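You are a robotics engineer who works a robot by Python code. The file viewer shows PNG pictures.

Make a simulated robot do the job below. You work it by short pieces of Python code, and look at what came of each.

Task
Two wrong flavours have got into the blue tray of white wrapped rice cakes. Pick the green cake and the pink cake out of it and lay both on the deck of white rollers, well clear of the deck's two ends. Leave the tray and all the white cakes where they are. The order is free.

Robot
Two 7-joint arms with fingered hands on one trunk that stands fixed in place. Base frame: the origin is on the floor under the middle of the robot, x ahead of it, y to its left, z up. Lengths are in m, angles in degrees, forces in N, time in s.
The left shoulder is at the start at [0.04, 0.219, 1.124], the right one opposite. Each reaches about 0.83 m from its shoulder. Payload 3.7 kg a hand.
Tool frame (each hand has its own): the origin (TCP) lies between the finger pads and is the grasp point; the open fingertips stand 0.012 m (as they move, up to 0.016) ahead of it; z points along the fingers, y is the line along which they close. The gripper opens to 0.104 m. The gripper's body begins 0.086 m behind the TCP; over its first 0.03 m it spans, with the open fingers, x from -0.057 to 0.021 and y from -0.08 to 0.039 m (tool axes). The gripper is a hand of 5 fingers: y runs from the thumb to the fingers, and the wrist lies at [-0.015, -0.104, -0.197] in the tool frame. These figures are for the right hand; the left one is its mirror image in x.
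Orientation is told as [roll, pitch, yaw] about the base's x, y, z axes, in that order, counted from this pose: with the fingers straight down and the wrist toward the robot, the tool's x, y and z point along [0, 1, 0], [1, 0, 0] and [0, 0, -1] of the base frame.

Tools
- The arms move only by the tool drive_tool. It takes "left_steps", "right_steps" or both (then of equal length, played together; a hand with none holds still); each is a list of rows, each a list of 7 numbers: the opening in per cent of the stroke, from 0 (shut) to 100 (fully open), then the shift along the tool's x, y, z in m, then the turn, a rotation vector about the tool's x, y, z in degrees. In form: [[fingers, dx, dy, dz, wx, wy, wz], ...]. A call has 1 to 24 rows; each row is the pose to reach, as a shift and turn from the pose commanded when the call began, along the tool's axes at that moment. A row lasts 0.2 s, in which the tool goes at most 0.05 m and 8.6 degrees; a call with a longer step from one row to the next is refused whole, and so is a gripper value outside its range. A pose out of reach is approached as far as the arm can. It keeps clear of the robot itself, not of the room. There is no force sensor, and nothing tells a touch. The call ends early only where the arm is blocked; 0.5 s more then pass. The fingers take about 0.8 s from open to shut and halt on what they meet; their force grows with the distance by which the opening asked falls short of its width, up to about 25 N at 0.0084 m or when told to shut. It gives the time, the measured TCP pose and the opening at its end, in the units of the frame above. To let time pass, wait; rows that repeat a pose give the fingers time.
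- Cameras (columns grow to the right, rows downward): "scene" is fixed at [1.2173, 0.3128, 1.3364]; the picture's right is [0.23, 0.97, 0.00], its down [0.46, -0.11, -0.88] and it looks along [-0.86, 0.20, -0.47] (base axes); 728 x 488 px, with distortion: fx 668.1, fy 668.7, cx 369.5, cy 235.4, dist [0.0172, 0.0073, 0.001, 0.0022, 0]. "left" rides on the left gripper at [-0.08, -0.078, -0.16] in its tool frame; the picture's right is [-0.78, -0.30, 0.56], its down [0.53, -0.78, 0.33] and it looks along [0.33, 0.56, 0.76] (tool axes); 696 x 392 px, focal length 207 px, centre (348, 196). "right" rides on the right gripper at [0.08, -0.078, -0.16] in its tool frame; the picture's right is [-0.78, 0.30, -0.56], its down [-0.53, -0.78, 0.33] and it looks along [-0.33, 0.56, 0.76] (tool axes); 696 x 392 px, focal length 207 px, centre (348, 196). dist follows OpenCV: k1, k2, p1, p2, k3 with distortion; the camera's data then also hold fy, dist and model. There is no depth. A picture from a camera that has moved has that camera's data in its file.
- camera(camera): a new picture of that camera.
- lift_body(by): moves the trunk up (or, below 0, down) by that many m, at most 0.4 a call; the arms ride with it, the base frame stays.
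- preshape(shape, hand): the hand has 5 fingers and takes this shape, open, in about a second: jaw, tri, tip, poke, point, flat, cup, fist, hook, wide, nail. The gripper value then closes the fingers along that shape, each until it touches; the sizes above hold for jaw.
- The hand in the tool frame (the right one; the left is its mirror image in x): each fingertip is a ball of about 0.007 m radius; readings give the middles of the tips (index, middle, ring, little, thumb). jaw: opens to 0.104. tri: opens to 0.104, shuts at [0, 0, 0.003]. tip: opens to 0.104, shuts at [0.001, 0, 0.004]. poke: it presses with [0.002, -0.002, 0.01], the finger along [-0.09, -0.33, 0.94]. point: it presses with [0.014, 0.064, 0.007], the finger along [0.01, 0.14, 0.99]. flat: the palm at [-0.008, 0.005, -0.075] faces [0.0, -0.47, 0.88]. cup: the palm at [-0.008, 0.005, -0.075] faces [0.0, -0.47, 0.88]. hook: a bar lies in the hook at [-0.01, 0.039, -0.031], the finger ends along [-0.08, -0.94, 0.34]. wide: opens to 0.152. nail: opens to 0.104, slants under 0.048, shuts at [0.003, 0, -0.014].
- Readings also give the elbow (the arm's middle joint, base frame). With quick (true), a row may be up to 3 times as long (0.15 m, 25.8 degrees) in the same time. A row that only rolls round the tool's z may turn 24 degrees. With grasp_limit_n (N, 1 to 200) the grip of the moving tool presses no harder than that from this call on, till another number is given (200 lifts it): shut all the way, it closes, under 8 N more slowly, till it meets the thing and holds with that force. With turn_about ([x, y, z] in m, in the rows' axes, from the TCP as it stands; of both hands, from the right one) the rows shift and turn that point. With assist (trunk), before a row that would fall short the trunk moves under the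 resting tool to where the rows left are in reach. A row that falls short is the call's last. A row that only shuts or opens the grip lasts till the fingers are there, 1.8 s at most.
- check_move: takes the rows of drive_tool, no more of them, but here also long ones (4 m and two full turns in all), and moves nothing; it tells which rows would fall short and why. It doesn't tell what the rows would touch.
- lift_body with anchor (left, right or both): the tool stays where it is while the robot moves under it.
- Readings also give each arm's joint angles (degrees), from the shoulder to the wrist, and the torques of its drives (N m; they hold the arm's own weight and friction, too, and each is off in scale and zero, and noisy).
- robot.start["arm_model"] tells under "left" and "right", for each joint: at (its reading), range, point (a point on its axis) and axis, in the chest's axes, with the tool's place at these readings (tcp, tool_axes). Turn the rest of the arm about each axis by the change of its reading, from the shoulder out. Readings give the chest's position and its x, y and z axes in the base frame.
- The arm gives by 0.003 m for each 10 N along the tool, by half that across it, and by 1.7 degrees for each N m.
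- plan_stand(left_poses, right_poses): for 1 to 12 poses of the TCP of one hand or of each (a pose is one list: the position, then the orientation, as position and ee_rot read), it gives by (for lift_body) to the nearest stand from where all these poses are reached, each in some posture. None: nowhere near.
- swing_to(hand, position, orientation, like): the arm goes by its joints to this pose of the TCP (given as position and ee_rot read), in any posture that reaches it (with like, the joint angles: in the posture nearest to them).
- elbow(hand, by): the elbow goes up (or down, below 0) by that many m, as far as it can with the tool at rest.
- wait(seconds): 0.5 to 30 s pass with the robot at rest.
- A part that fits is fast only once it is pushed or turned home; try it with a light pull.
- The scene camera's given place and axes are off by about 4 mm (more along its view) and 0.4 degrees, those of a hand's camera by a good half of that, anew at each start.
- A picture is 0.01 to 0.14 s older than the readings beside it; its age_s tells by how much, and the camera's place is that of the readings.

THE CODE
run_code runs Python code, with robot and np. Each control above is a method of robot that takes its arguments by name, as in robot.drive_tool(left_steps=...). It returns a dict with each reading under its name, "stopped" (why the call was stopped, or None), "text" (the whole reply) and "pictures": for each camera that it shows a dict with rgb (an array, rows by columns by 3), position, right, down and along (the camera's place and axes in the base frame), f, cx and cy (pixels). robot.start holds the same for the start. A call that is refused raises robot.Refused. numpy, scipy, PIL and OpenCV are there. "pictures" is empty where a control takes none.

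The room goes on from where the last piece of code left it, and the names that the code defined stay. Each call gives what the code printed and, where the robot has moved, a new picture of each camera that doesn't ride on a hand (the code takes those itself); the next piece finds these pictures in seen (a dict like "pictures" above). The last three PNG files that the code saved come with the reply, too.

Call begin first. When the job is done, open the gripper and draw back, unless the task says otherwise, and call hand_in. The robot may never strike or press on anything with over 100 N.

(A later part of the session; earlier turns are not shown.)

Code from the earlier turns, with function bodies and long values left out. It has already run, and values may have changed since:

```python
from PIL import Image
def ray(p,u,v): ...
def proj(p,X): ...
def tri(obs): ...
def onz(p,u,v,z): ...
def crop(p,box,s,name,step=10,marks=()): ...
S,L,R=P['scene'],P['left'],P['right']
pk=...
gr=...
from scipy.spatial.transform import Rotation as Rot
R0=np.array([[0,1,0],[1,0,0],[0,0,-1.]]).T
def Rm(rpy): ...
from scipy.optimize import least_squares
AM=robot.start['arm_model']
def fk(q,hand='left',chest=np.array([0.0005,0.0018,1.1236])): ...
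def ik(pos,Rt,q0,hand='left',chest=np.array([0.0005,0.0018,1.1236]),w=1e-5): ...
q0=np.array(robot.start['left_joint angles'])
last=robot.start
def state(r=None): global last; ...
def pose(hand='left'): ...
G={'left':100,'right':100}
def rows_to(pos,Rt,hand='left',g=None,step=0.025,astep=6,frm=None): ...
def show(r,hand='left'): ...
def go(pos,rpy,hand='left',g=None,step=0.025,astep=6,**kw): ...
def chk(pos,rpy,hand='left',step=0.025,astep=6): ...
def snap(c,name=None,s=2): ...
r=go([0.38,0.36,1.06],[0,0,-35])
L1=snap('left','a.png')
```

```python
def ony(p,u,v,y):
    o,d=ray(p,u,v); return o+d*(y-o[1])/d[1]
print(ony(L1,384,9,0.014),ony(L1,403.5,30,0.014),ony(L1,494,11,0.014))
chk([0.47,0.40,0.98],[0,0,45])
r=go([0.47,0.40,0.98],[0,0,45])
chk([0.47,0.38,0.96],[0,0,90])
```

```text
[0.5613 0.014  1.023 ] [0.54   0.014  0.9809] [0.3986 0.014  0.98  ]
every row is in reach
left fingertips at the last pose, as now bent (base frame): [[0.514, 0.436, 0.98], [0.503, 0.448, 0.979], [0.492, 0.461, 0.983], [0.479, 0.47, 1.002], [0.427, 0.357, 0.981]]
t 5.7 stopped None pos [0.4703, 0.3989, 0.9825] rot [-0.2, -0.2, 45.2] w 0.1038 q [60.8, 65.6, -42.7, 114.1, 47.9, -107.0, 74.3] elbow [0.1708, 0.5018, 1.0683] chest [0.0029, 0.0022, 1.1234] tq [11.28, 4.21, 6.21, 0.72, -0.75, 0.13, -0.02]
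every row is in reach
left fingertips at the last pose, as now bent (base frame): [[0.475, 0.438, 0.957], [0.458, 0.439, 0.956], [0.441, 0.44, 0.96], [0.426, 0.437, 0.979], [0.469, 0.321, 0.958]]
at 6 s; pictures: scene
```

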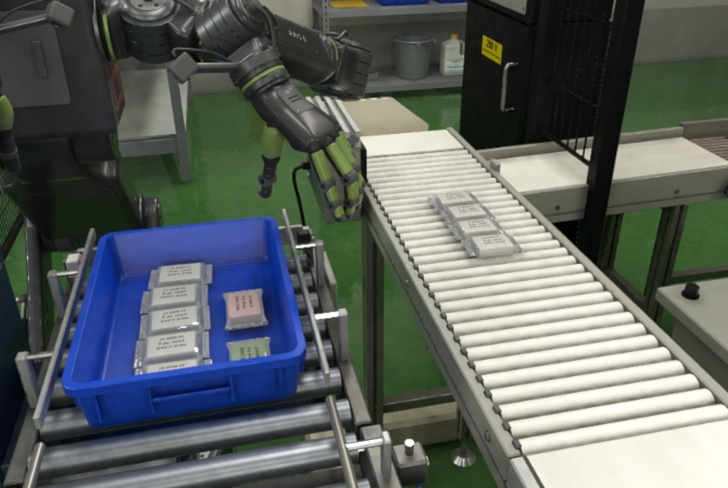

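```python
for y in (0.55,0.575,0.6):
    print(y,[ony(S,u,v,y) for u,v in [(359,135),(361,218),(338,95),(363,186)]])
print(tri([(S,326,221),(L,415,388)]),tri([(S,361,218),(L,399,366)]))
r=go([0.47,0.38,0.96],[0,0,90],g=60)
S2=snap('scene'); L2=snap('left','b.png'); R2=snap('right','c.png')
crop(S2,(160,20,400,260),4,'a.png')
print(r['left_fingertips'])
```

```text
0.55 [array([0.1268, 0.55  , 0.9433]), array([0.1388, 0.55  , 0.7869]), array([-0.0671,  0.55  ,  0.9601]), array([0.157, 0.55 , 0.859])]
0.575 [array([0.0119, 0.575 , 0.9018]), array([0.0252, 0.575 , 0.729 ]), array([-0.2024,  0.575 ,  0.9204]), array([0.0453, 0.575 , 0.8087])]
0.6 [array([-0.1031,  0.6   ,  0.8604]), array([-0.0885,  0.6   ,  0.6711]), array([-0.3378,  0.6   ,  0.8808]), array([-0.0665,  0.6   ,  0.7583])]
(array([0.0715, 0.4928, 0.7527]), [0.0028, 0.0028]) (array([0.1066, 0.5332, 0.758 ]), [0.0269, 0.0269])
t 7.8 stopped None pos [0.468, 0.3808, 0.9585] rot [0.2, -0.1, 90.0] w 0.0629 q [100.1, 55.7, -97.3, 101.8, 67.9, -115.5, 129.3] elbow [0.2323, 0.4701, 1.1565] chest [0.0015, 0.0025, 1.1252] tq [13.08, -0.77, 6.35, -0.94, -0.55, -0.56, -0.04]
[[-0.0054, 0.0376, 0.0036], [0.0103, 0.0388, 0.0041], [0.0272, 0.0389, -0.0004], [0.0437, 0.0413, -0.0116], [0.0001, -0.0391, 0.0032]]
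at 8 s; pictures: scene, b.png, c.png, a.png
```

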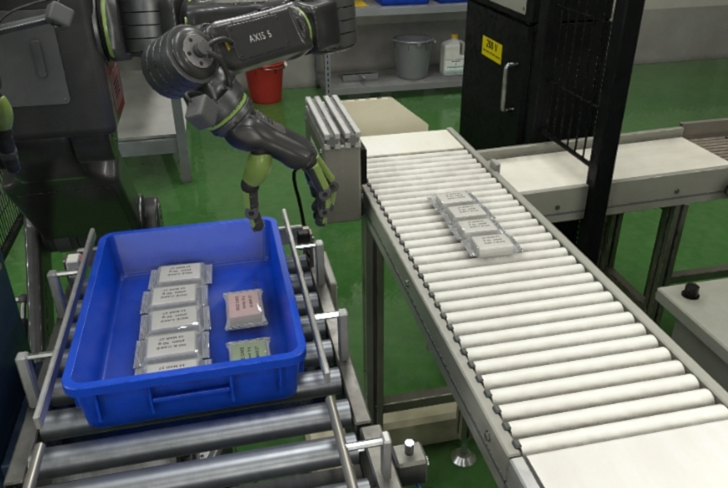

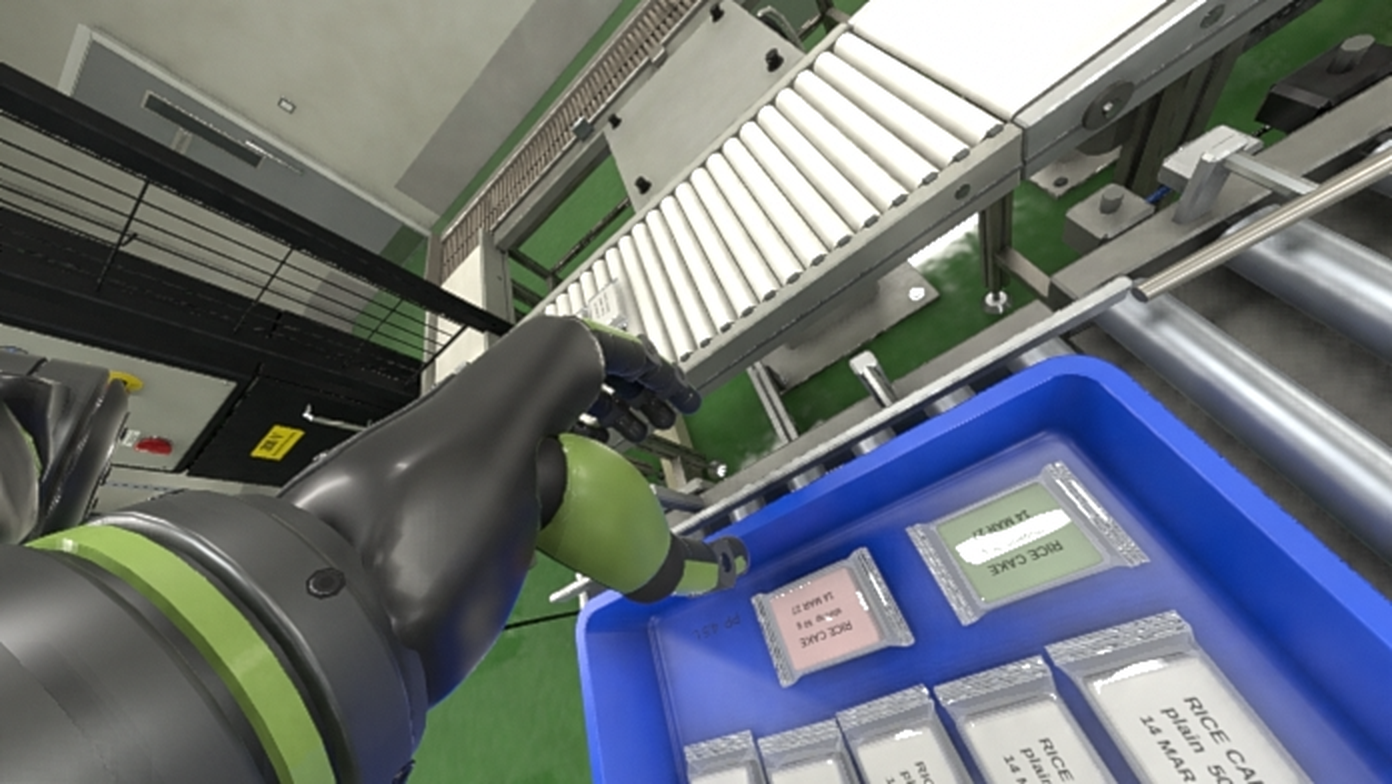

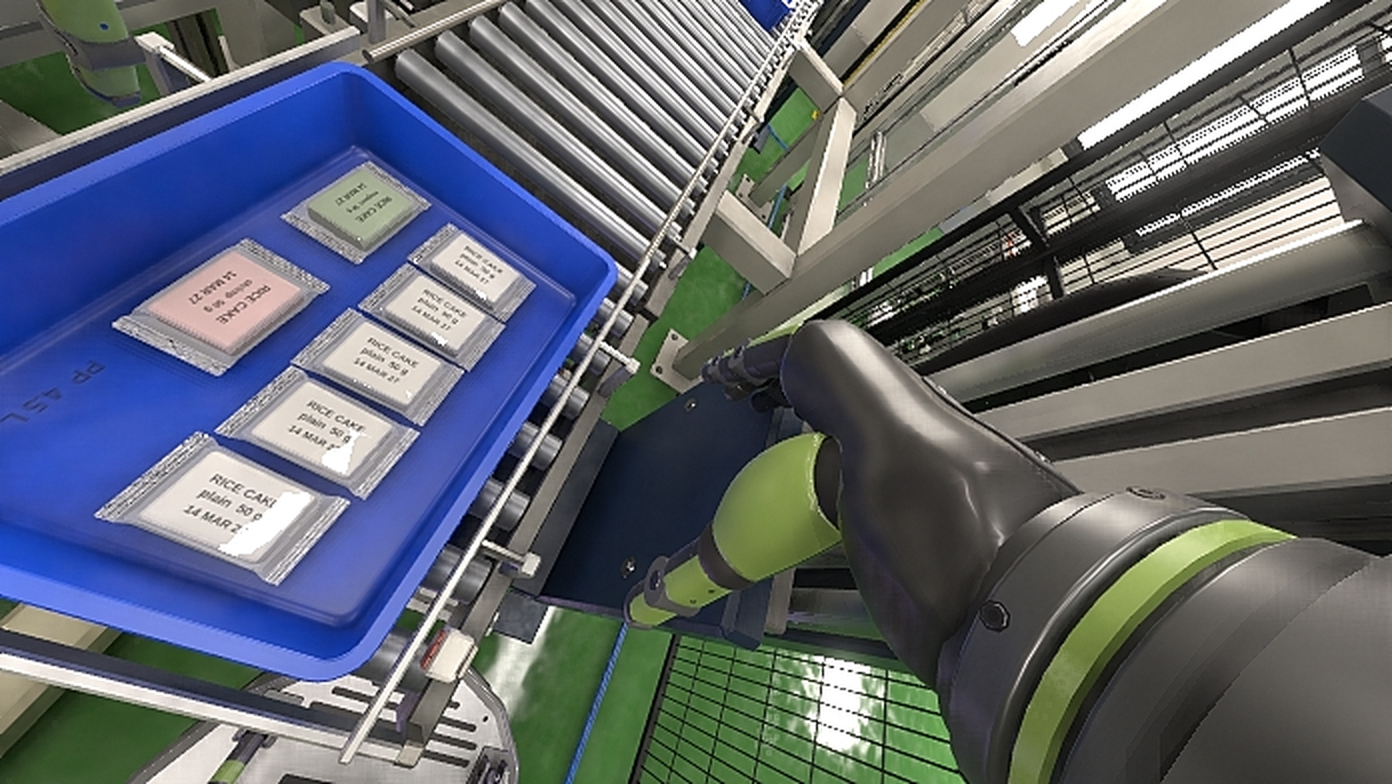

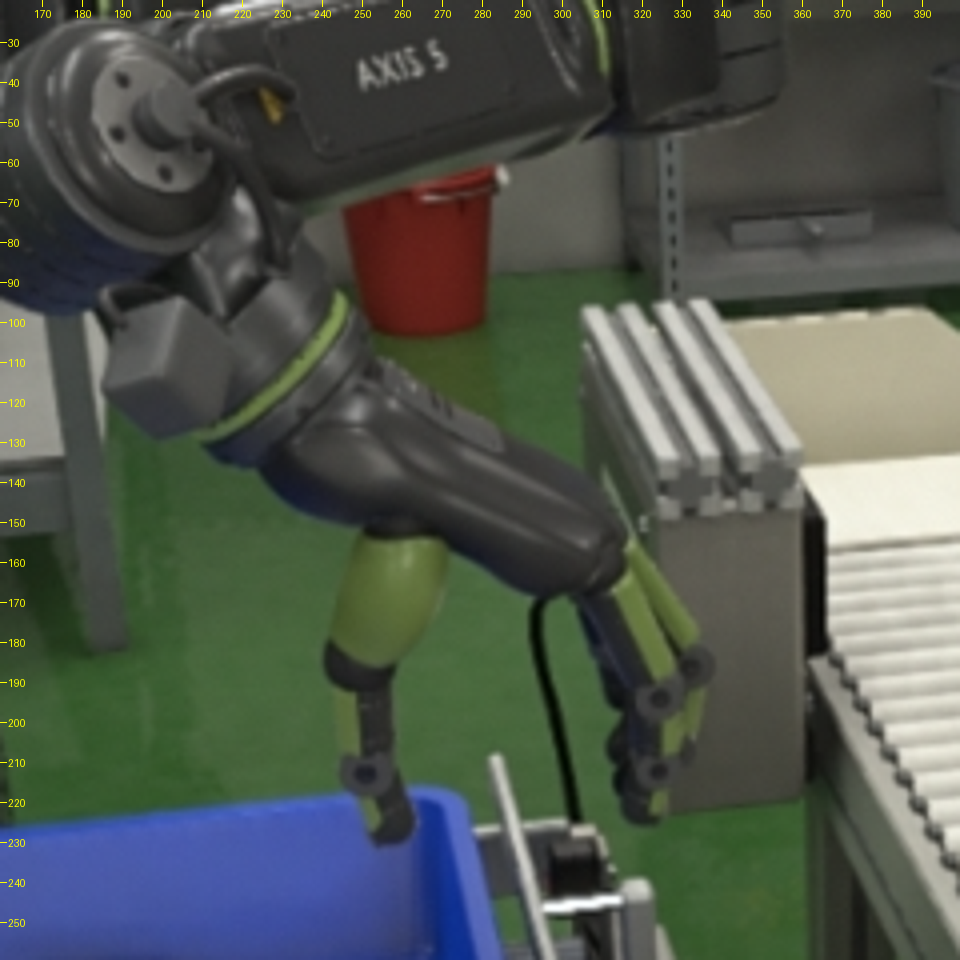

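```python
def onx(p,u,v,x):
    o,d=ray(p,u,v); return o+d*(x-o[0])/d[0]
p0,Ra=pose()
tips=[p0+Ra@np.array(t) for t in last['left_fingertips']]
for t in tips: print(t,proj(S2,t),proj(L2,t),proj(R2,t))
for n,u,v,x in [('mid PIP',338,186,0.455),('mid DIP',333.5,207,0.457),('idx PIP',330.5,194,0.474),('idx DIP',327.5,212,0.474),('idx tip',326,221,0.474),('knuckle',317,154,0.46),('thumb out',244.5,212,0.468),('thumb tip',257,225.5,0.468),('thumb up',240,183,0.468)]:
    print(n,Ra.T@(onx(S2,u,v,x)-p0))
crop(L2,(360,200,600,360),5,'a.png')
crop(L1,(320,160,450,260),9,'b.png')
```

```text
[0.4734 0.4184 0.9549] [315.9694 224.4261] [346.0529 201.7079] [-84.1956 -50.1688]
[0.4577 0.4196 0.9545] [314.9513 219.2021] [334.6443 208.693 ] [-120.1412  -48.2384]
[0.4408 0.4197 0.9591] [312.8271 210.3739] [320.2949 215.4903] [-172.0152  -54.1216]
[0.4243 0.4221 0.9703] [312.3324 197.1183] [301.66   218.6783] [-262.2043  -82.0551]
[0.4679 0.3417 0.9552] [254.1247 228.7013] [367.3591 277.3105] [43.4252 37.373 ]
mid PIP [ 0.0131  0.0703 -0.0377]
mid DIP [ 0.011   0.0634 -0.0101]
idx PIP [-0.0059  0.0572 -0.0365]
idx DIP [-0.006   0.0527 -0.0124]
idx tip [-0.006   0.0504 -0.    ]
knuckle [ 0.0083  0.0445 -0.0849]
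thumb out [ 0.0001 -0.0488 -0.021 ]
thumb tip [ 0.     -0.0353 -0.0009]
thumb up [ 0.0002 -0.0507 -0.0596]
at 8 s; pictures: a.png, b.png
```

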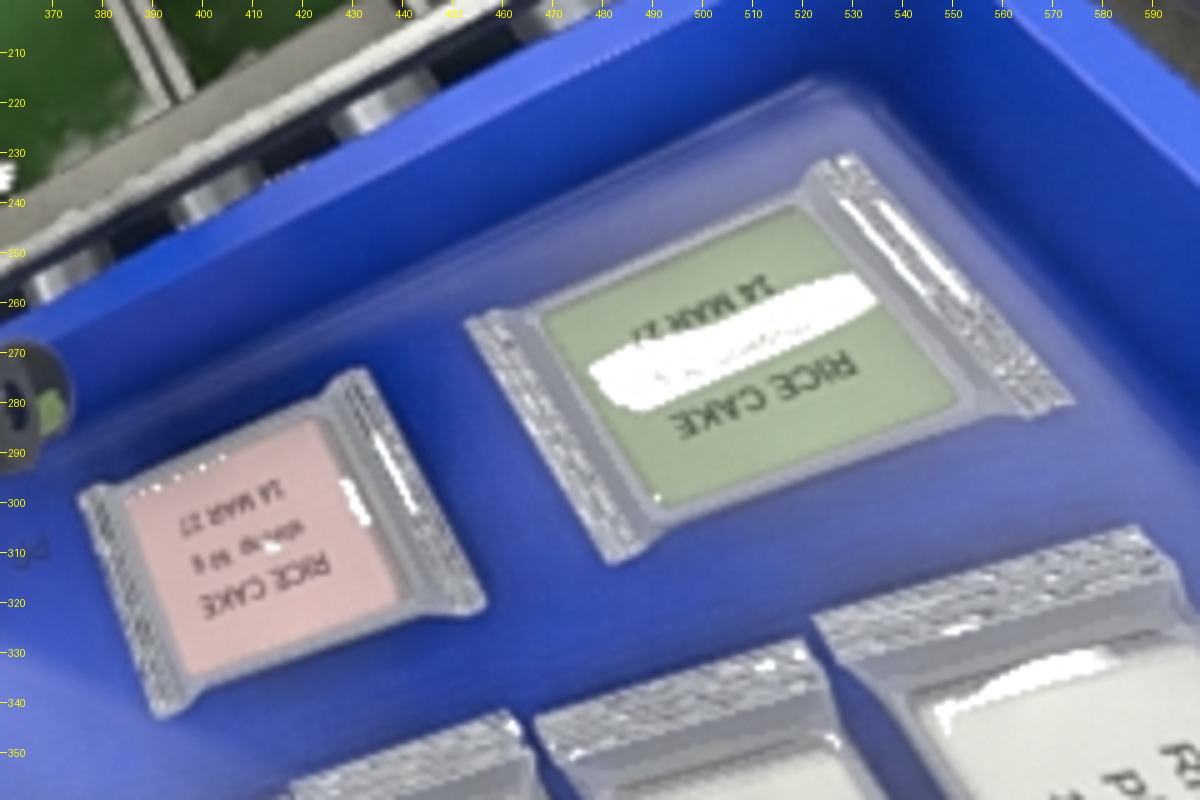

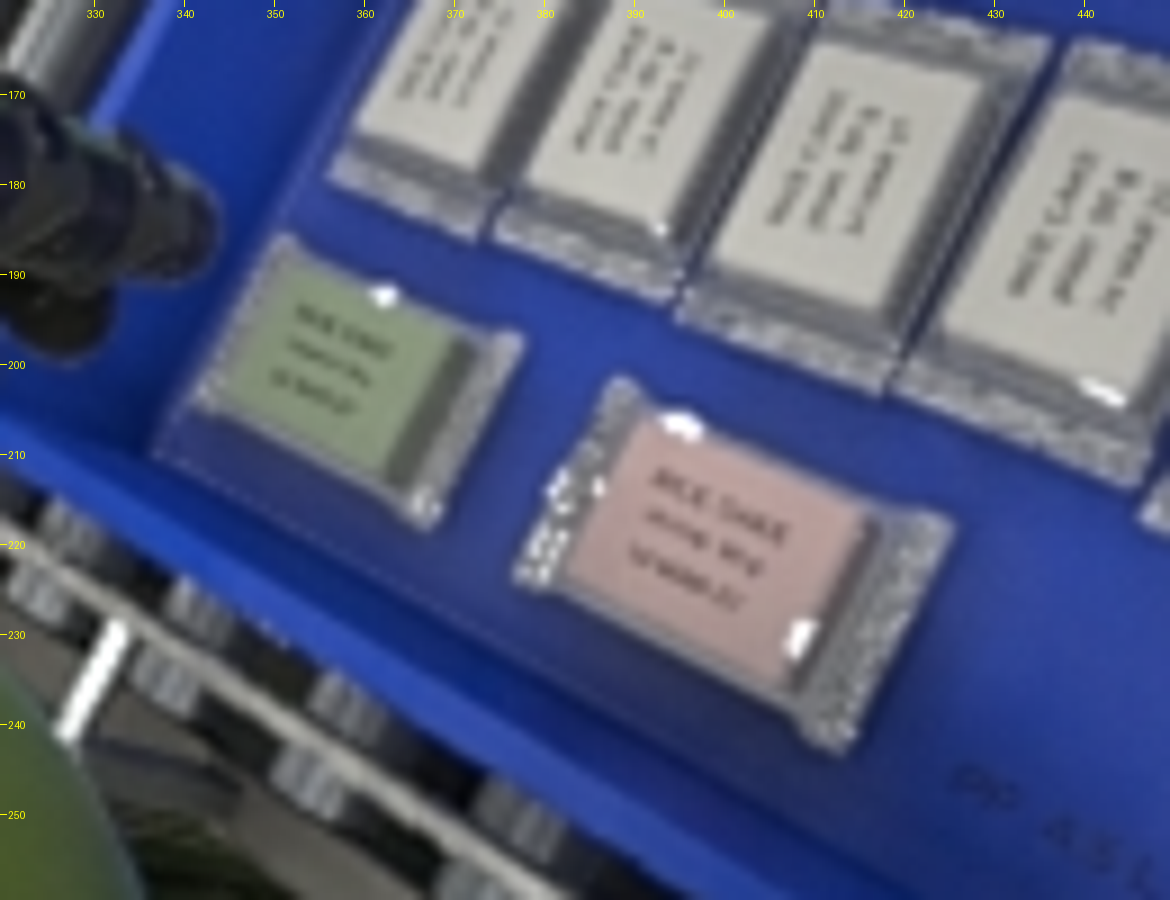

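```python
for p,n in ((S,'s'),(S2,'s'),(L,'l'),(L1,'l'),(L2,'l'),(R,'r'),(R2,'r')): p['cam']=n
OB={
'p00':pk[0]+[(L2,397.5,334.9),(L1,415.3,216.3)],
'p01':pk[1]+[(L2,384.5,300.1),(L1,405.9,236.1)],
'p11':pk[2]+[(L2,422.3,283.1),(L1,382.3,223.2)],
'p10':pk[3]+[(L2,439.1,319.5),(L1,390.8,205.6)],
'g00':gr[0]+[(L2,491.9,300.9),(L1,370.1,196.8)],
'g01':gr[1]+[(L2,467.5,262.7),(L1,362.1,212.6)],
'g11':gr[2]+[(L2,518.5,240.3),(L1,344.2,203.3)],
'g10':gr[3]+[(L2,551.7,280.1),(L1,351.9,188.4)],
'ps00':[(S,222.5,292.5),(L,411.5,179),(R,110,187),(L2,390.9,343.5),(L1,425.8,216.9)],
'ps01':[(S,261.5,288),(L,390,192),(R,56.5,161.5),(L2,374.9,298.5),(L1,413.2,243.8)],
'ps11':[(S,267,324),(L,375.5,165),(R,124,118),(L2,432.3,272.9),(L1,376.3,223.6)],
'ps10':[(S,224.5,329.5),(L,394.5,152),(R,165,143),(L2,457.1,320.9),(L1,387.8,200.8)],
'gs00':[(S,225.4,342),(L,389.9,143.9),(R,179.5,132),(L2,481.7,312.7),(L1,378.2,196.9)],
'gs01':[(S,269.8,336.3),(L,371.6,157.8),(R,140.7,108),(L2,452.3,263.3),(L1,367.4,218.8)],
'gs11':[(L,360.1,136),(R,184.2,79.8),(L2,530.1,229.5),(L1,340.2,204.2)],
'gs10':[(L,376.8,123.5),(R,215.8,102.2),(L2,574.7,280.1),(L1,350.6,184.9)],
'w5b':[(L2,586.9,304.5),(L1,355.7,179.2),(R,224.5,111.2)],
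'w5s':[(L2,521.7,323.1),(L1,372.4,186.5),(R,203.7,128.2)],
'w4b':[(L2,520.1,326.9),(L1,373.9,185.6),(R,203.7,130.8)],
'w4s':[(L2,466.3,343.1),(L1,393.7,193.6),(R,179.2,152.5)],
'w3b':[(L2,461.5,341.5),(L1,394.3,194.8),(R,175.3,153.2)],
'w3s':[(L1,417.7,203.7),(R,145.5,180)],
}
FIX=[(S2,tips[4],257,225.5),(S2,tips[0],319.5,221)]
OFF={'s':np.zeros(6),'l':np.zeros(6),'r':np.zeros(6)}
def cor(p,off=None):
    o=(OFF if off is None else off)[p['cam']]
    A=np.array([p['right'],p['down'],p['along']]).T
    A2=A@Rot.from_rotvec(o[3:]).as_matrix()
    q=dict(p); q['position']=np.array(p['position'])+A@o[:3]; q['right'],q['down'],q['along']=A2.T
    return q
def BA():
    names=list(OB); X0=np.array([tri(OB[n])[0] for n in names])
    sig=np.r_[[.004,.004,.006],[np.radians(.4)]*3,[.0025]*3,[np.radians(.25)]*3,[.0025]*3,[np.radians(.25)]*3]
    def f(x):
        off={'s':x[:6],'l':x[6:12],'r':x[12:18]}; X=x[18:].reshape(-1,3); res=[x[:18]/sig]; C={}
        for n,Xi in zip(names,X):
            for p,u,v in OB[n]:
                if id(p) not in C: C[id(p)]=cor(p,off)
                res.append((proj(C[id(p)],Xi)-[u,v])/0.7)
        for p,Xi,u,v in FIX: res.append((proj(cor(p,off),Xi)-[u,v])/1.0)
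        return np.concatenate(res)
    s=least_squares(f,np.r_[np.zeros(18),X0.ravel()],x_scale=0.003)
    OFF.update({'s':s.x[:6],'l':s.x[6:12],'r':s.x[12:18]})
    print('rms',np.sqrt(np.mean(s.fun[18:]**2))*0.7,{k:np.r_[v[:3],np.degrees(v[3:])] for k,v in OFF.items()})
    return dict(zip(names,s.x[18:].reshape(-1,3)))
PT=BA()
for k,v in PT.items(): print(k,v)
```

```text
rms 0.2601031427425581 {'s': array([-0.001 ,  0.0017,  0.001 , -0.1589, -0.2097,  0.0234]), 'l': array([0.0027, 0.    , 0.0025, 0.0438, 0.1791, 0.0332]), 'r': array([-0.0006, -0.0006, -0.0041, -0.0017, -0.1884,  0.1361])}
p00 [0.4232 0.2941 0.8329]
p01 [0.4231 0.3349 0.8325]
p11 [0.4789 0.3353 0.833 ]
p10 [0.4788 0.2943 0.8339]
g00 [0.5363 0.2938 0.8331]
g01 [0.5374 0.3348 0.8324]
g11 [0.593  0.3344 0.8352]
g10 [0.5923 0.2934 0.8367]
ps00 [0.407  0.288  0.8261]
ps01 [0.4071 0.342  0.8257]
ps11 [0.4951 0.3418 0.8259]
ps10 [0.4941 0.2875 0.8256]
gs00 [0.5216 0.2871 0.8257]
gs01 [0.5219 0.3422 0.825 ]
gs11 [0.6091 0.3408 0.8278]
gs10 [0.6085 0.2869 0.8268]
w5b [0.6027 0.2677 0.8267]
w5s [0.5491 0.269  0.8266]
w4b [0.5458 0.2665 0.826 ]
w4s [0.4916 0.2667 0.8251]
w3b [0.4879 0.2692 0.8257]
w3s [0.434  0.2687 0.8247]
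at 8 s; pictures: none, as the robot has not moved
```

```python
def line2(obs,x):
    # planes of an image line in several cameras, cut at base x
    A=[];b=[]
    for p,a,c in obs:
        q=cor(p);o,d1=ray(q,*a);_,d2=ray(q,*c);n=np.cross(d1,d2);n/=np.linalg.norm(n)
        A.append(n[1:]);b.append(n@o-n[0]*x)
    A=np.array(A);b=np.array(b);s=np.linalg.lstsq(A,b,rcond=None)[0]
    return s,A@s-b
rim_in=[(L2,(369.5,264),(497.5,200)),(R,(39.5,95.5),(114.5,59.5)),(S,(281,269.5),(297,342)),(L1,(319.5,205.5),(400.5,259.5))]
rim_out=[(L2,(367.5,260.5),(481,200)),(R,(39.5,84.5),(93,59.5)),(S,(288,269.5),(305,342))]
floor=[(L2,(375,286.5),(521,215)),(R,(39.5,163),(177,73)),(L1,(337,210),(417,255))]
for n,o in (('rim_in',rim_in),('rim_out',rim_out),('floor',floor)):
    for x in (0.45,0.56): print(n,x,*line2(o,x))
r=robot.preshape(shape='tip',hand='left'); state(r); show(r); print(r['left_fingertips'])
r=go([0.47,0.38,0.96],[0,0,90],g=55); print(r['left_fingertips'])
S3=snap('scene'); crop(S3,(220,120,360,250),7,'a.png'); L3=snap('left','b.png')
```

```text
rim_in 0.45 [0.3708 0.8772] [ 0.0018 -0.0005 -0.0026 -0.0013]
rim_in 0.56 [0.3674 0.8846] [ 0.0008 -0.0003 -0.0003  0.0003]
rim_out 0.45 [0.3769 0.8797] [ 0.0001 -0.     -0.0001]
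rim_out 0.56 [0.3751 0.8866] [-0.0006  0.0002  0.0004]
floor 0.45 [0.358  0.8142] [ 0.0005 -0.0001  0.0004]
floor 0.56 [0.3578 0.8206] [ 0.0004 -0.0001  0.0003]
t 8.7 stopped None pos [0.4675, 0.3807, 0.959] rot [0.3, -0.1, 89.9] w 0.0897 q [100.0, 55.7, -97.2, 101.8, 67.9, -115.6, 129.2] elbow [0.2323, 0.4701, 1.1565] chest [0.001, 0.0026, 1.1251] tq [13.26, -1.54, 6.15, -0.87, -0.62, -0.45, -0.03]
[[0.0005, 0.0579, 0.0023], [0.0081, -0.0039, -0.0417], [0.0249, -0.0071, -0.0496], [0.0357, -0.0099, -0.0566], [-0.0004, -0.0584, 0.0008]]
t 9.6 stopped None pos [0.4704, 0.3788, 0.9619] rot [0.1, 0.0, 89.8] w 0.0625 q [103.0, 54.9, -100.2, 101.0, 69.5, -114.6, 129.2] elbow [0.2357, 0.4676, 1.1614] chest [0.0025, 0.0015, 1.1212] tq [12.95, -1.21, 6.11, -0.81, -0.72, -0.38, 0.05]
[[0.0004, 0.0375, 0.0035], [0.0094, -0.0029, -0.0482], [0.0249, -0.0065, -0.0559], [0.0362, -0.0078, -0.0619], [-0.0009, -0.0376, 0.0037]]
at 10 s; pictures: scene, a.png, b.png
```

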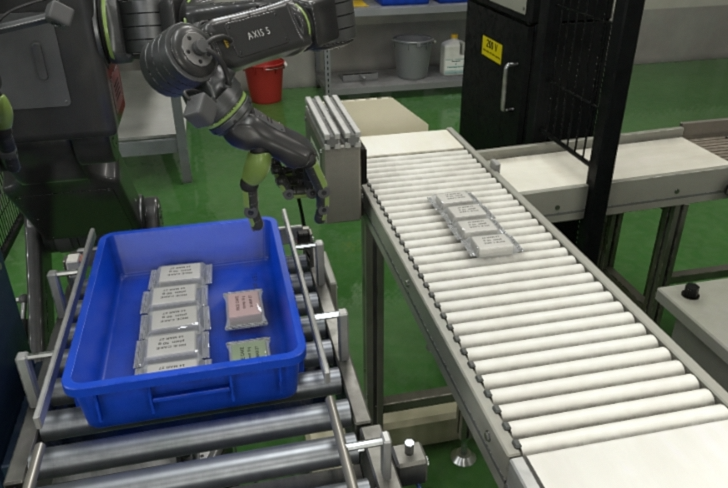

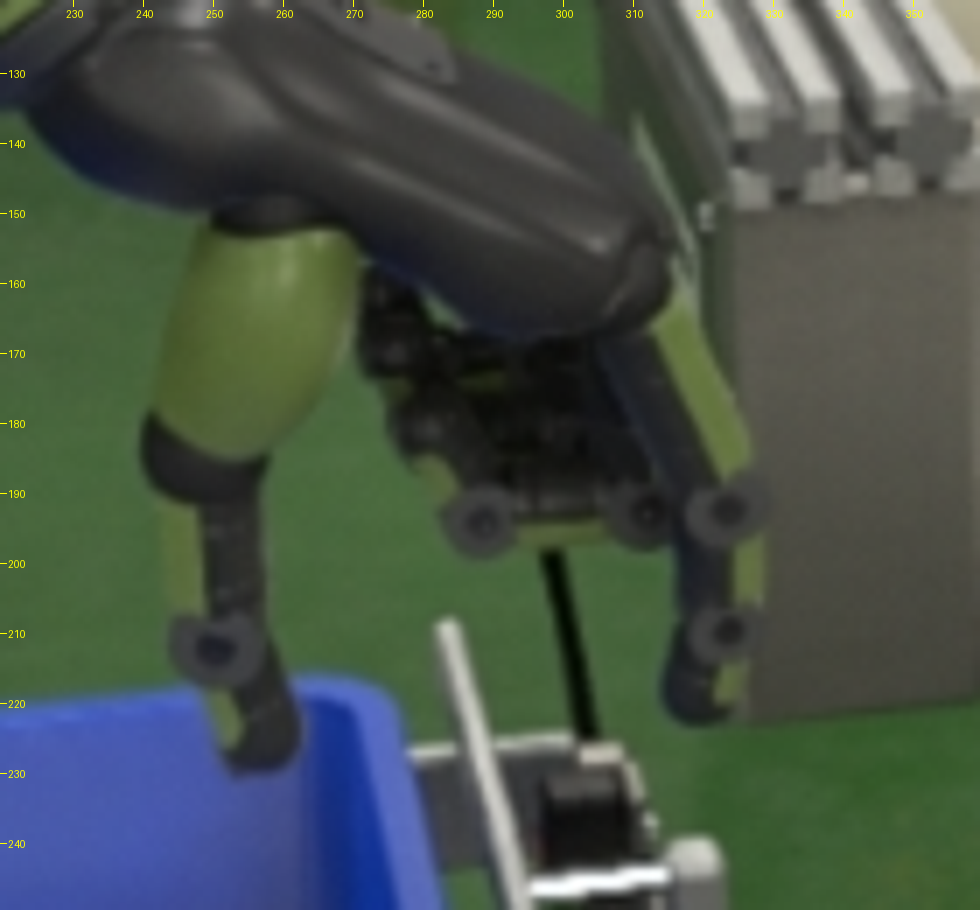

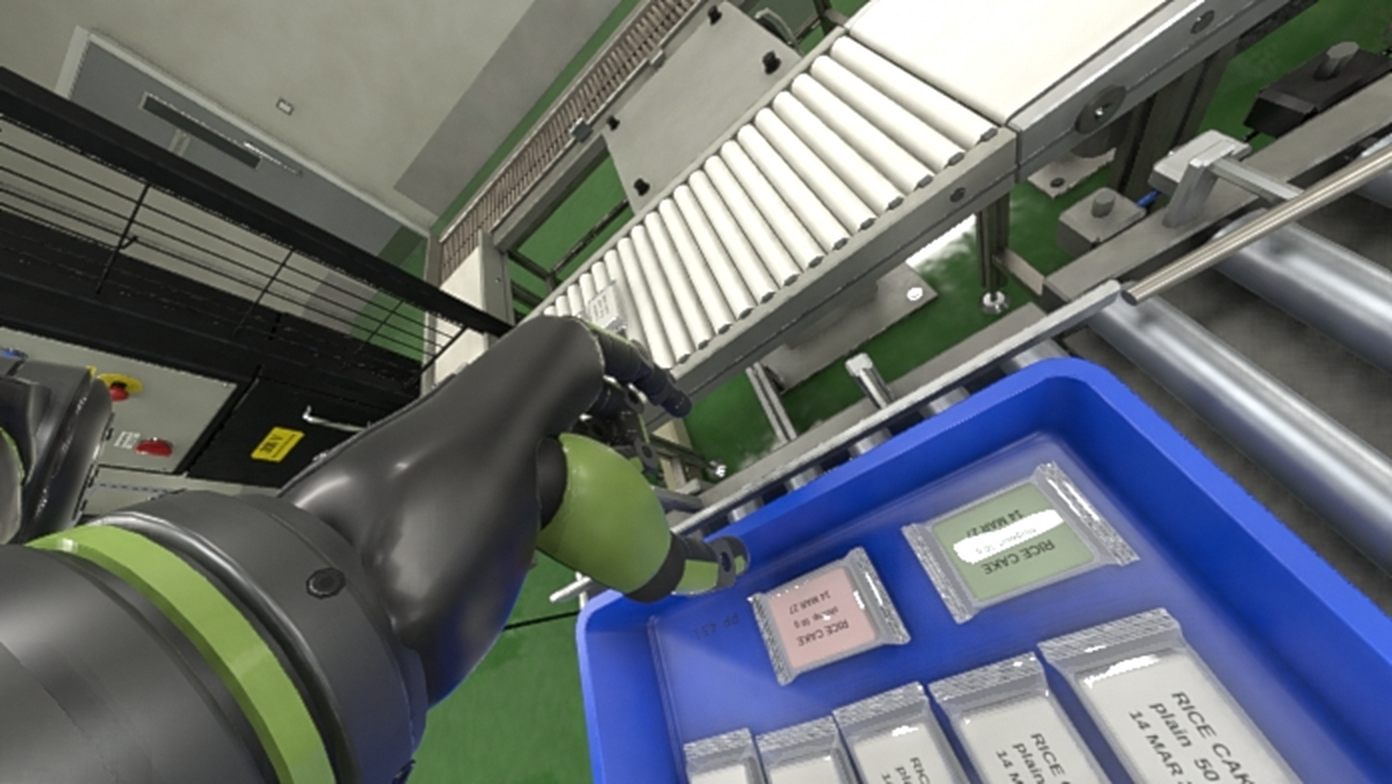

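```python
S3['cam']='s';L3['cam']='l'
p0,Ra=pose()
for n,u,v in [('idx PIP',329.5,192.5),('idx DIP',328,209.5),('idx tip out',326,218),('idx tip in',314,217),('thumb out',243.3,212),('thumb in',262,224),('thumb up',239.3,183),('knuckle',316,158)]:
    print(n,Ra.T@(onx(cor(S3),u,v,p0[0])-p0))
def ik_q3(pos,Rt,q0,q3):
    def f(x):
        q=np.r_[x[:2],q3,x[2:]]
        p,Rr,_=fk(q); return np.r_[p-pos,0.2*Rot.from_matrix(Rr@Rt.T).as_rotvec()]
    s=least_squares(f,np.r_[q0[:2],q0[3:]]); return np.r_[s.x[:2],q3,s.x[2:]],np.linalg.norm(s.fun)
qn=np.array(last['left_joint angles'])
for pos in ([0.451,0.313,0.93],[0.451,0.313,0.829],[0.565,0.313,0.93],[0.565,0.313,0.829]):
    q=qn.copy()
    for q3 in (-90,-105,-120,-135,-145):
        q,e=ik_q3(np.array(pos),Rm([0,0,90]),q,q3); print(pos,np.round(q),round(e,4),fk(q)[2][3])
```

```text
idx PIP [ 0.0002  0.0544 -0.0297]
idx DIP [ 0.0002  0.0518 -0.0066]
idx tip out [0.0002 0.0488 0.0049]
idx tip in [0.0001 0.0337 0.0018]
thumb out [-0.0002 -0.0525 -0.0149]
thumb in [-0.0001 -0.0313  0.004 ]
thumb up [-0.0001 -0.0538 -0.0534]
knuckle [ 0.0003  0.0394 -0.0767]
[0.451, 0.313, 0.93] [  90.   49.  -90.  107.   68. -121.  142.] 0.0 [0.2631 0.4455 1.1265]
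[0.451, 0.313, 0.93] [ 102.   48. -105.  107.   75. -113.  145.] 0.0 [0.2627 0.442  1.1667]
[0.451, 0.313, 0.93] [ 113.   45. -120.  107.   82. -104.  146.] 0.0 [0.2621 0.4304 1.2088]
[0.451, 0.313, 0.93] [ 124.   39. -135.  107.   89.  -94.  147.] 0.0 [0.2612 0.407  1.2543]
[0.451, 0.313, 0.93] [ 130.   33. -145.  107.   95.  -85.  147.] 0.0 [0.2603 0.3818 1.2861]
[0.451, 0.313, 0.829] [  76.   48.  -90.  104.   57. -113.  144.] 0.0 [0.2616 0.4404 1.07  ]
[0.451, 0.313, 0.829] [  87.   47. -105.  104.   65. -106.  148.] 0.0 [0.2712 0.4367 1.1091]
[0.451, 0.313, 0.829] [  98.   44. -120.  104.   72.  -97.  152.] 0.0 [0.281  0.4248 1.15  ]
[0.451, 0.313, 0.829] [ 108.   38. -135.  104.   79.  -87.  154.] 0.0 [0.2913 0.4012 1.1937]
[0.451, 0.313, 0.829] [ 114.   32. -145.  104.   85.  -79.  155.] 0.0 [0.2981 0.376  1.2239]
[0.565, 0.313, 0.93] [  90.   34.  -90.   75.   60. -113.  124.] 0.0 [0.3132 0.3818 1.1263]
[0.565, 0.313, 0.93] [  99.   34. -105.   75.   71. -106.  127.] 0.0 [0.3129 0.3777 1.1627]
[0.565, 0.313, 0.93] [ 107.   31. -120.   75.   82.  -98.  129.] 0.0 [0.3125 0.3653 1.1988]
[0.565, 0.313, 0.93] [ 115.   26. -135.   75.   93.  -89.  130.] 0.0 [0.3118 0.3429 1.2337]
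[0.565, 0.313, 0.93] [ 119.   21. -145.   75.  101.  -83.  129.] 0.0 [0.3113 0.3217 1.2551]
[0.565, 0.313, 0.829] [  79.   33.  -90.   71.   54. -105.  127.] 0.0 [0.3125 0.3745 1.0724]
[0.565, 0.313, 0.829] [  87.   32. -105.   71.   65.  -98.  131.] 0.0 [0.3191 0.3705 1.1071]
[0.565, 0.313, 0.829] [  95.   29. -120.   71.   76.  -91.  134.] 0.0 [0.3255 0.3582 1.1415]
[0.565, 0.313, 0.829] [ 102.   24. -135.   71.   87.  -82.  135.] 0.0 [0.3314 0.3364 1.1745]
[0.565, 0.313, 0.829] [ 106.   20. -145.   71.   95.  -76.  135.] 0.0 [0.3348 0.3159 1.1944]
at 10 s; pictures: none, as the robot has not moved
```

```python
r=robot.elbow(hand='left',by=0.05); state(r); show(r)
chk([0.451,0.313,0.91],[0,0,90])
r=go([0.451,0.313,0.91],[0,0,90],g=55,step=0.02); print(r['left_fingertips'])
r=robot.wait(seconds=0.5); state(r); show(r); print(r['left_fingertips'])
def look(box=(190,200,330,380),lbox=(280,150,560,392),marks=()):
    global Sx,Lx,Rx
    Sx=snap('scene');Lx=snap('left');Rx=snap('right')
    Sx['cam']='s';Lx['cam']='l';Rx['cam']='r'
    p0,Ra=pose(); t=last['left_fingertips']
    m=[p0+Ra@np.array(t[i]) for i in (0,4)]+list(marks)
    crop(cor(Sx),box,5,'a.png',marks=m); crop(cor(Lx),lbox,4,'b.png',step=20,marks=m); crop(cor(Rx),(0,0,280,220),4,'c.png',step=20,marks=m)
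look(marks=[PT[k] for k in ('p00','p01','p10','p11','g00','g01','g10','g11')])
```

```text
t 10.7 stopped None pos [0.4723, 0.3796, 0.9605] rot [0.1, 0.0, 89.8] w 0.0584 q [118.3, 51.4, -121.8, 101.1, 78.5, -103.9, 132.5] elbow [0.231, 0.4577, 1.2153] chest [0.0024, 0.002, 1.1231] tq [12.86, -3.1, 6.08, -2.39, -0.6, -0.6, -0.05]
every row is in reach
left fingertips at the last pose, as now bent (base frame): [[0.45, 0.349, 0.907], [0.441, 0.309, 0.958], [0.425, 0.306, 0.966], [0.414, 0.305, 0.973], [0.45, 0.276, 0.908]]
t 12.0 stopped None pos [0.4494, 0.3121, 0.9116] rot [-0.4, -0.1, 90.4] w 0.0583 q [111.5, 44.6, -121.0, 108.1, 80.7, -102.7, 149.2] elbow [0.2638, 0.4296, 1.2027] chest [0.0027, 0.0017, 1.1236] tq [13.93, -1.31, 5.69, -1.89, -0.39, -0.56, -0.05]
[[-0.0001, 0.0357, 0.0042], [0.0092, -0.0047, -0.0471], [0.0253, -0.0075, -0.0546], [0.0362, -0.0078, -0.0619], [-0.0009, -0.0376, 0.0037]]
t 12.5 stopped None pos [0.4495, 0.3125, 0.9119] rot [-0.4, 0.0, 90.4] w 0.0583 q [111.6, 44.7, -121.0, 108.0, 80.7, -102.7, 149.1] elbow [0.2638, 0.4296, 1.2027] chest [0.0026, 0.0019, 1.1236] tq [14.03, -1.73, 5.52, -1.77, -0.47, -0.64, -0.03]
[[-0.0001, 0.0357, 0.0042], [0.0092, -0.0047, -0.0471], [0.0253, -0.0075, -0.0546], [0.0362, -0.0078, -0.0619], [-0.0009, -0.0376, 0.0037]]
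at 13 s; pictures: scene, a.png, b.png, c.png
```

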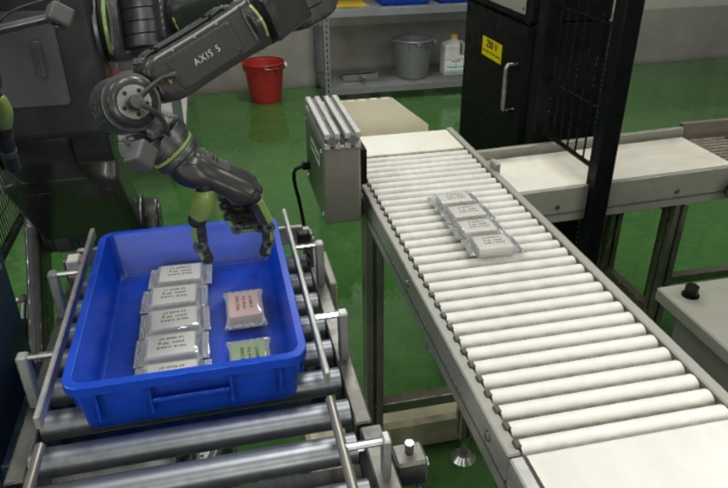

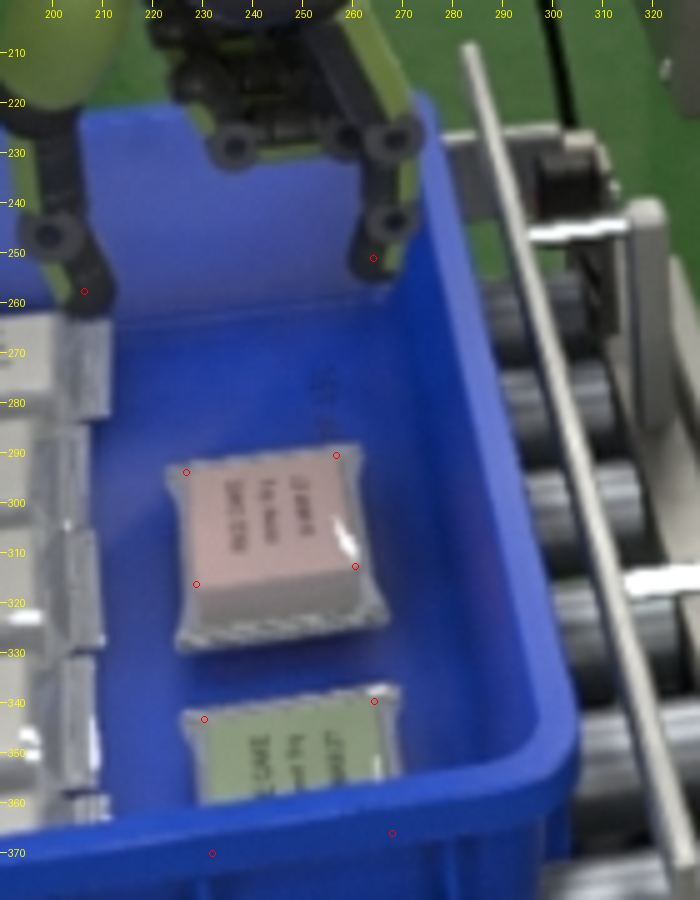

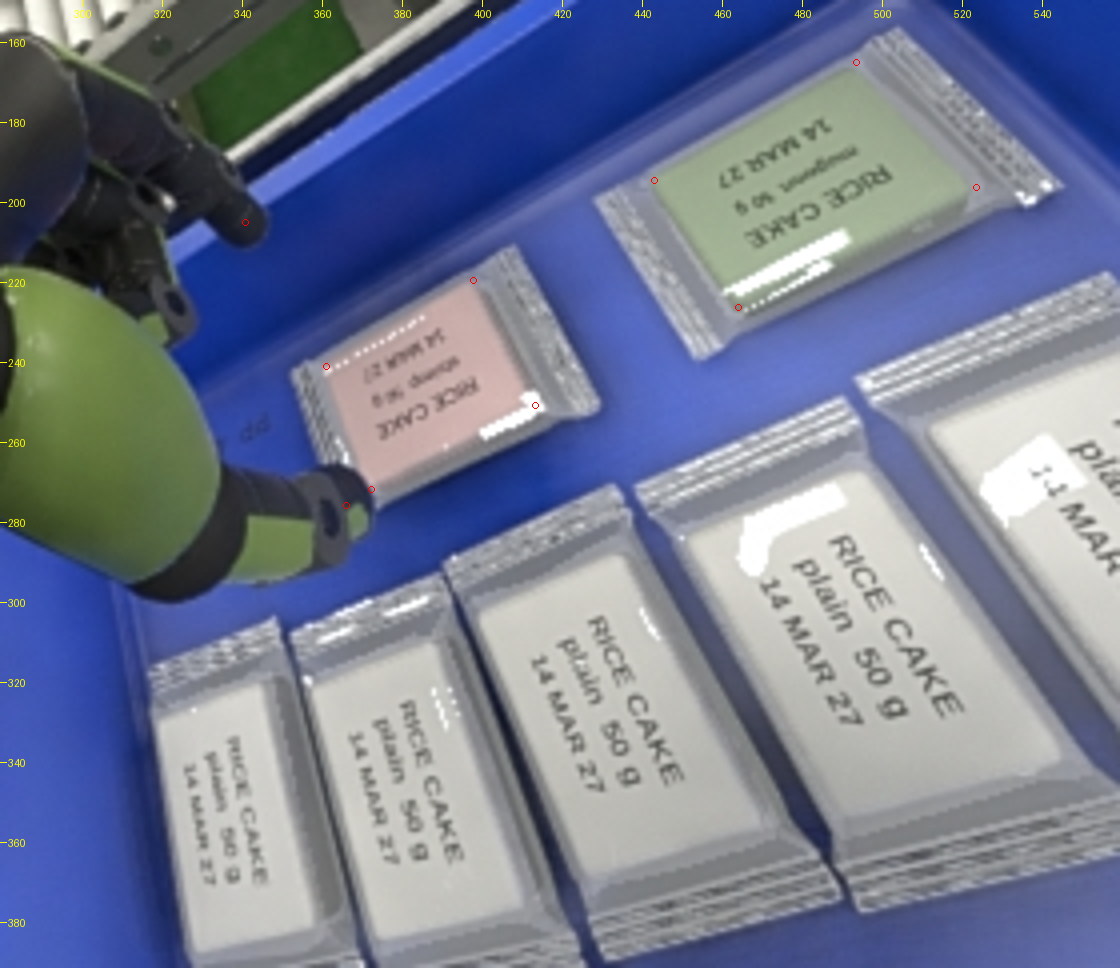

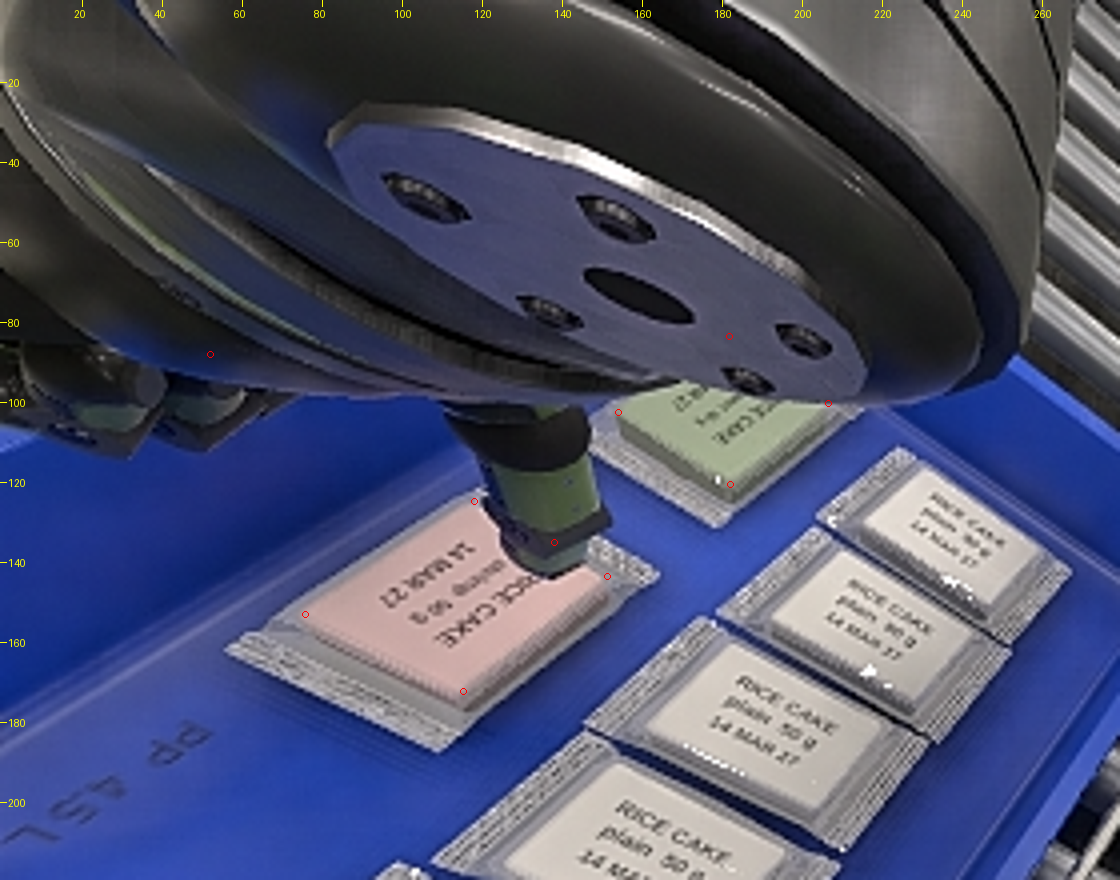

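```python
r=go([0.451,0.312,0.848],[0,-2,90],step=0.012)
look(marks=[PT[k] for k in ('p00','p01','p10','p11')])
```

```text
t 14.1 stopped None pos [0.452, 0.3118, 0.8485] rot [0.1, -1.6, 89.8] w 0.0583 q [103.5, 41.4, -124.1, 104.9, 75.3, -97.6, 152.8] elbow [0.2829, 0.4161, 1.1742] chest [0.0025, 0.0027, 1.126] tq [13.91, -0.64, 5.09, -0.9, -0.51, -0.61, -0.01]
at 14 s; pictures: scene, a.png, b.png, c.png
```

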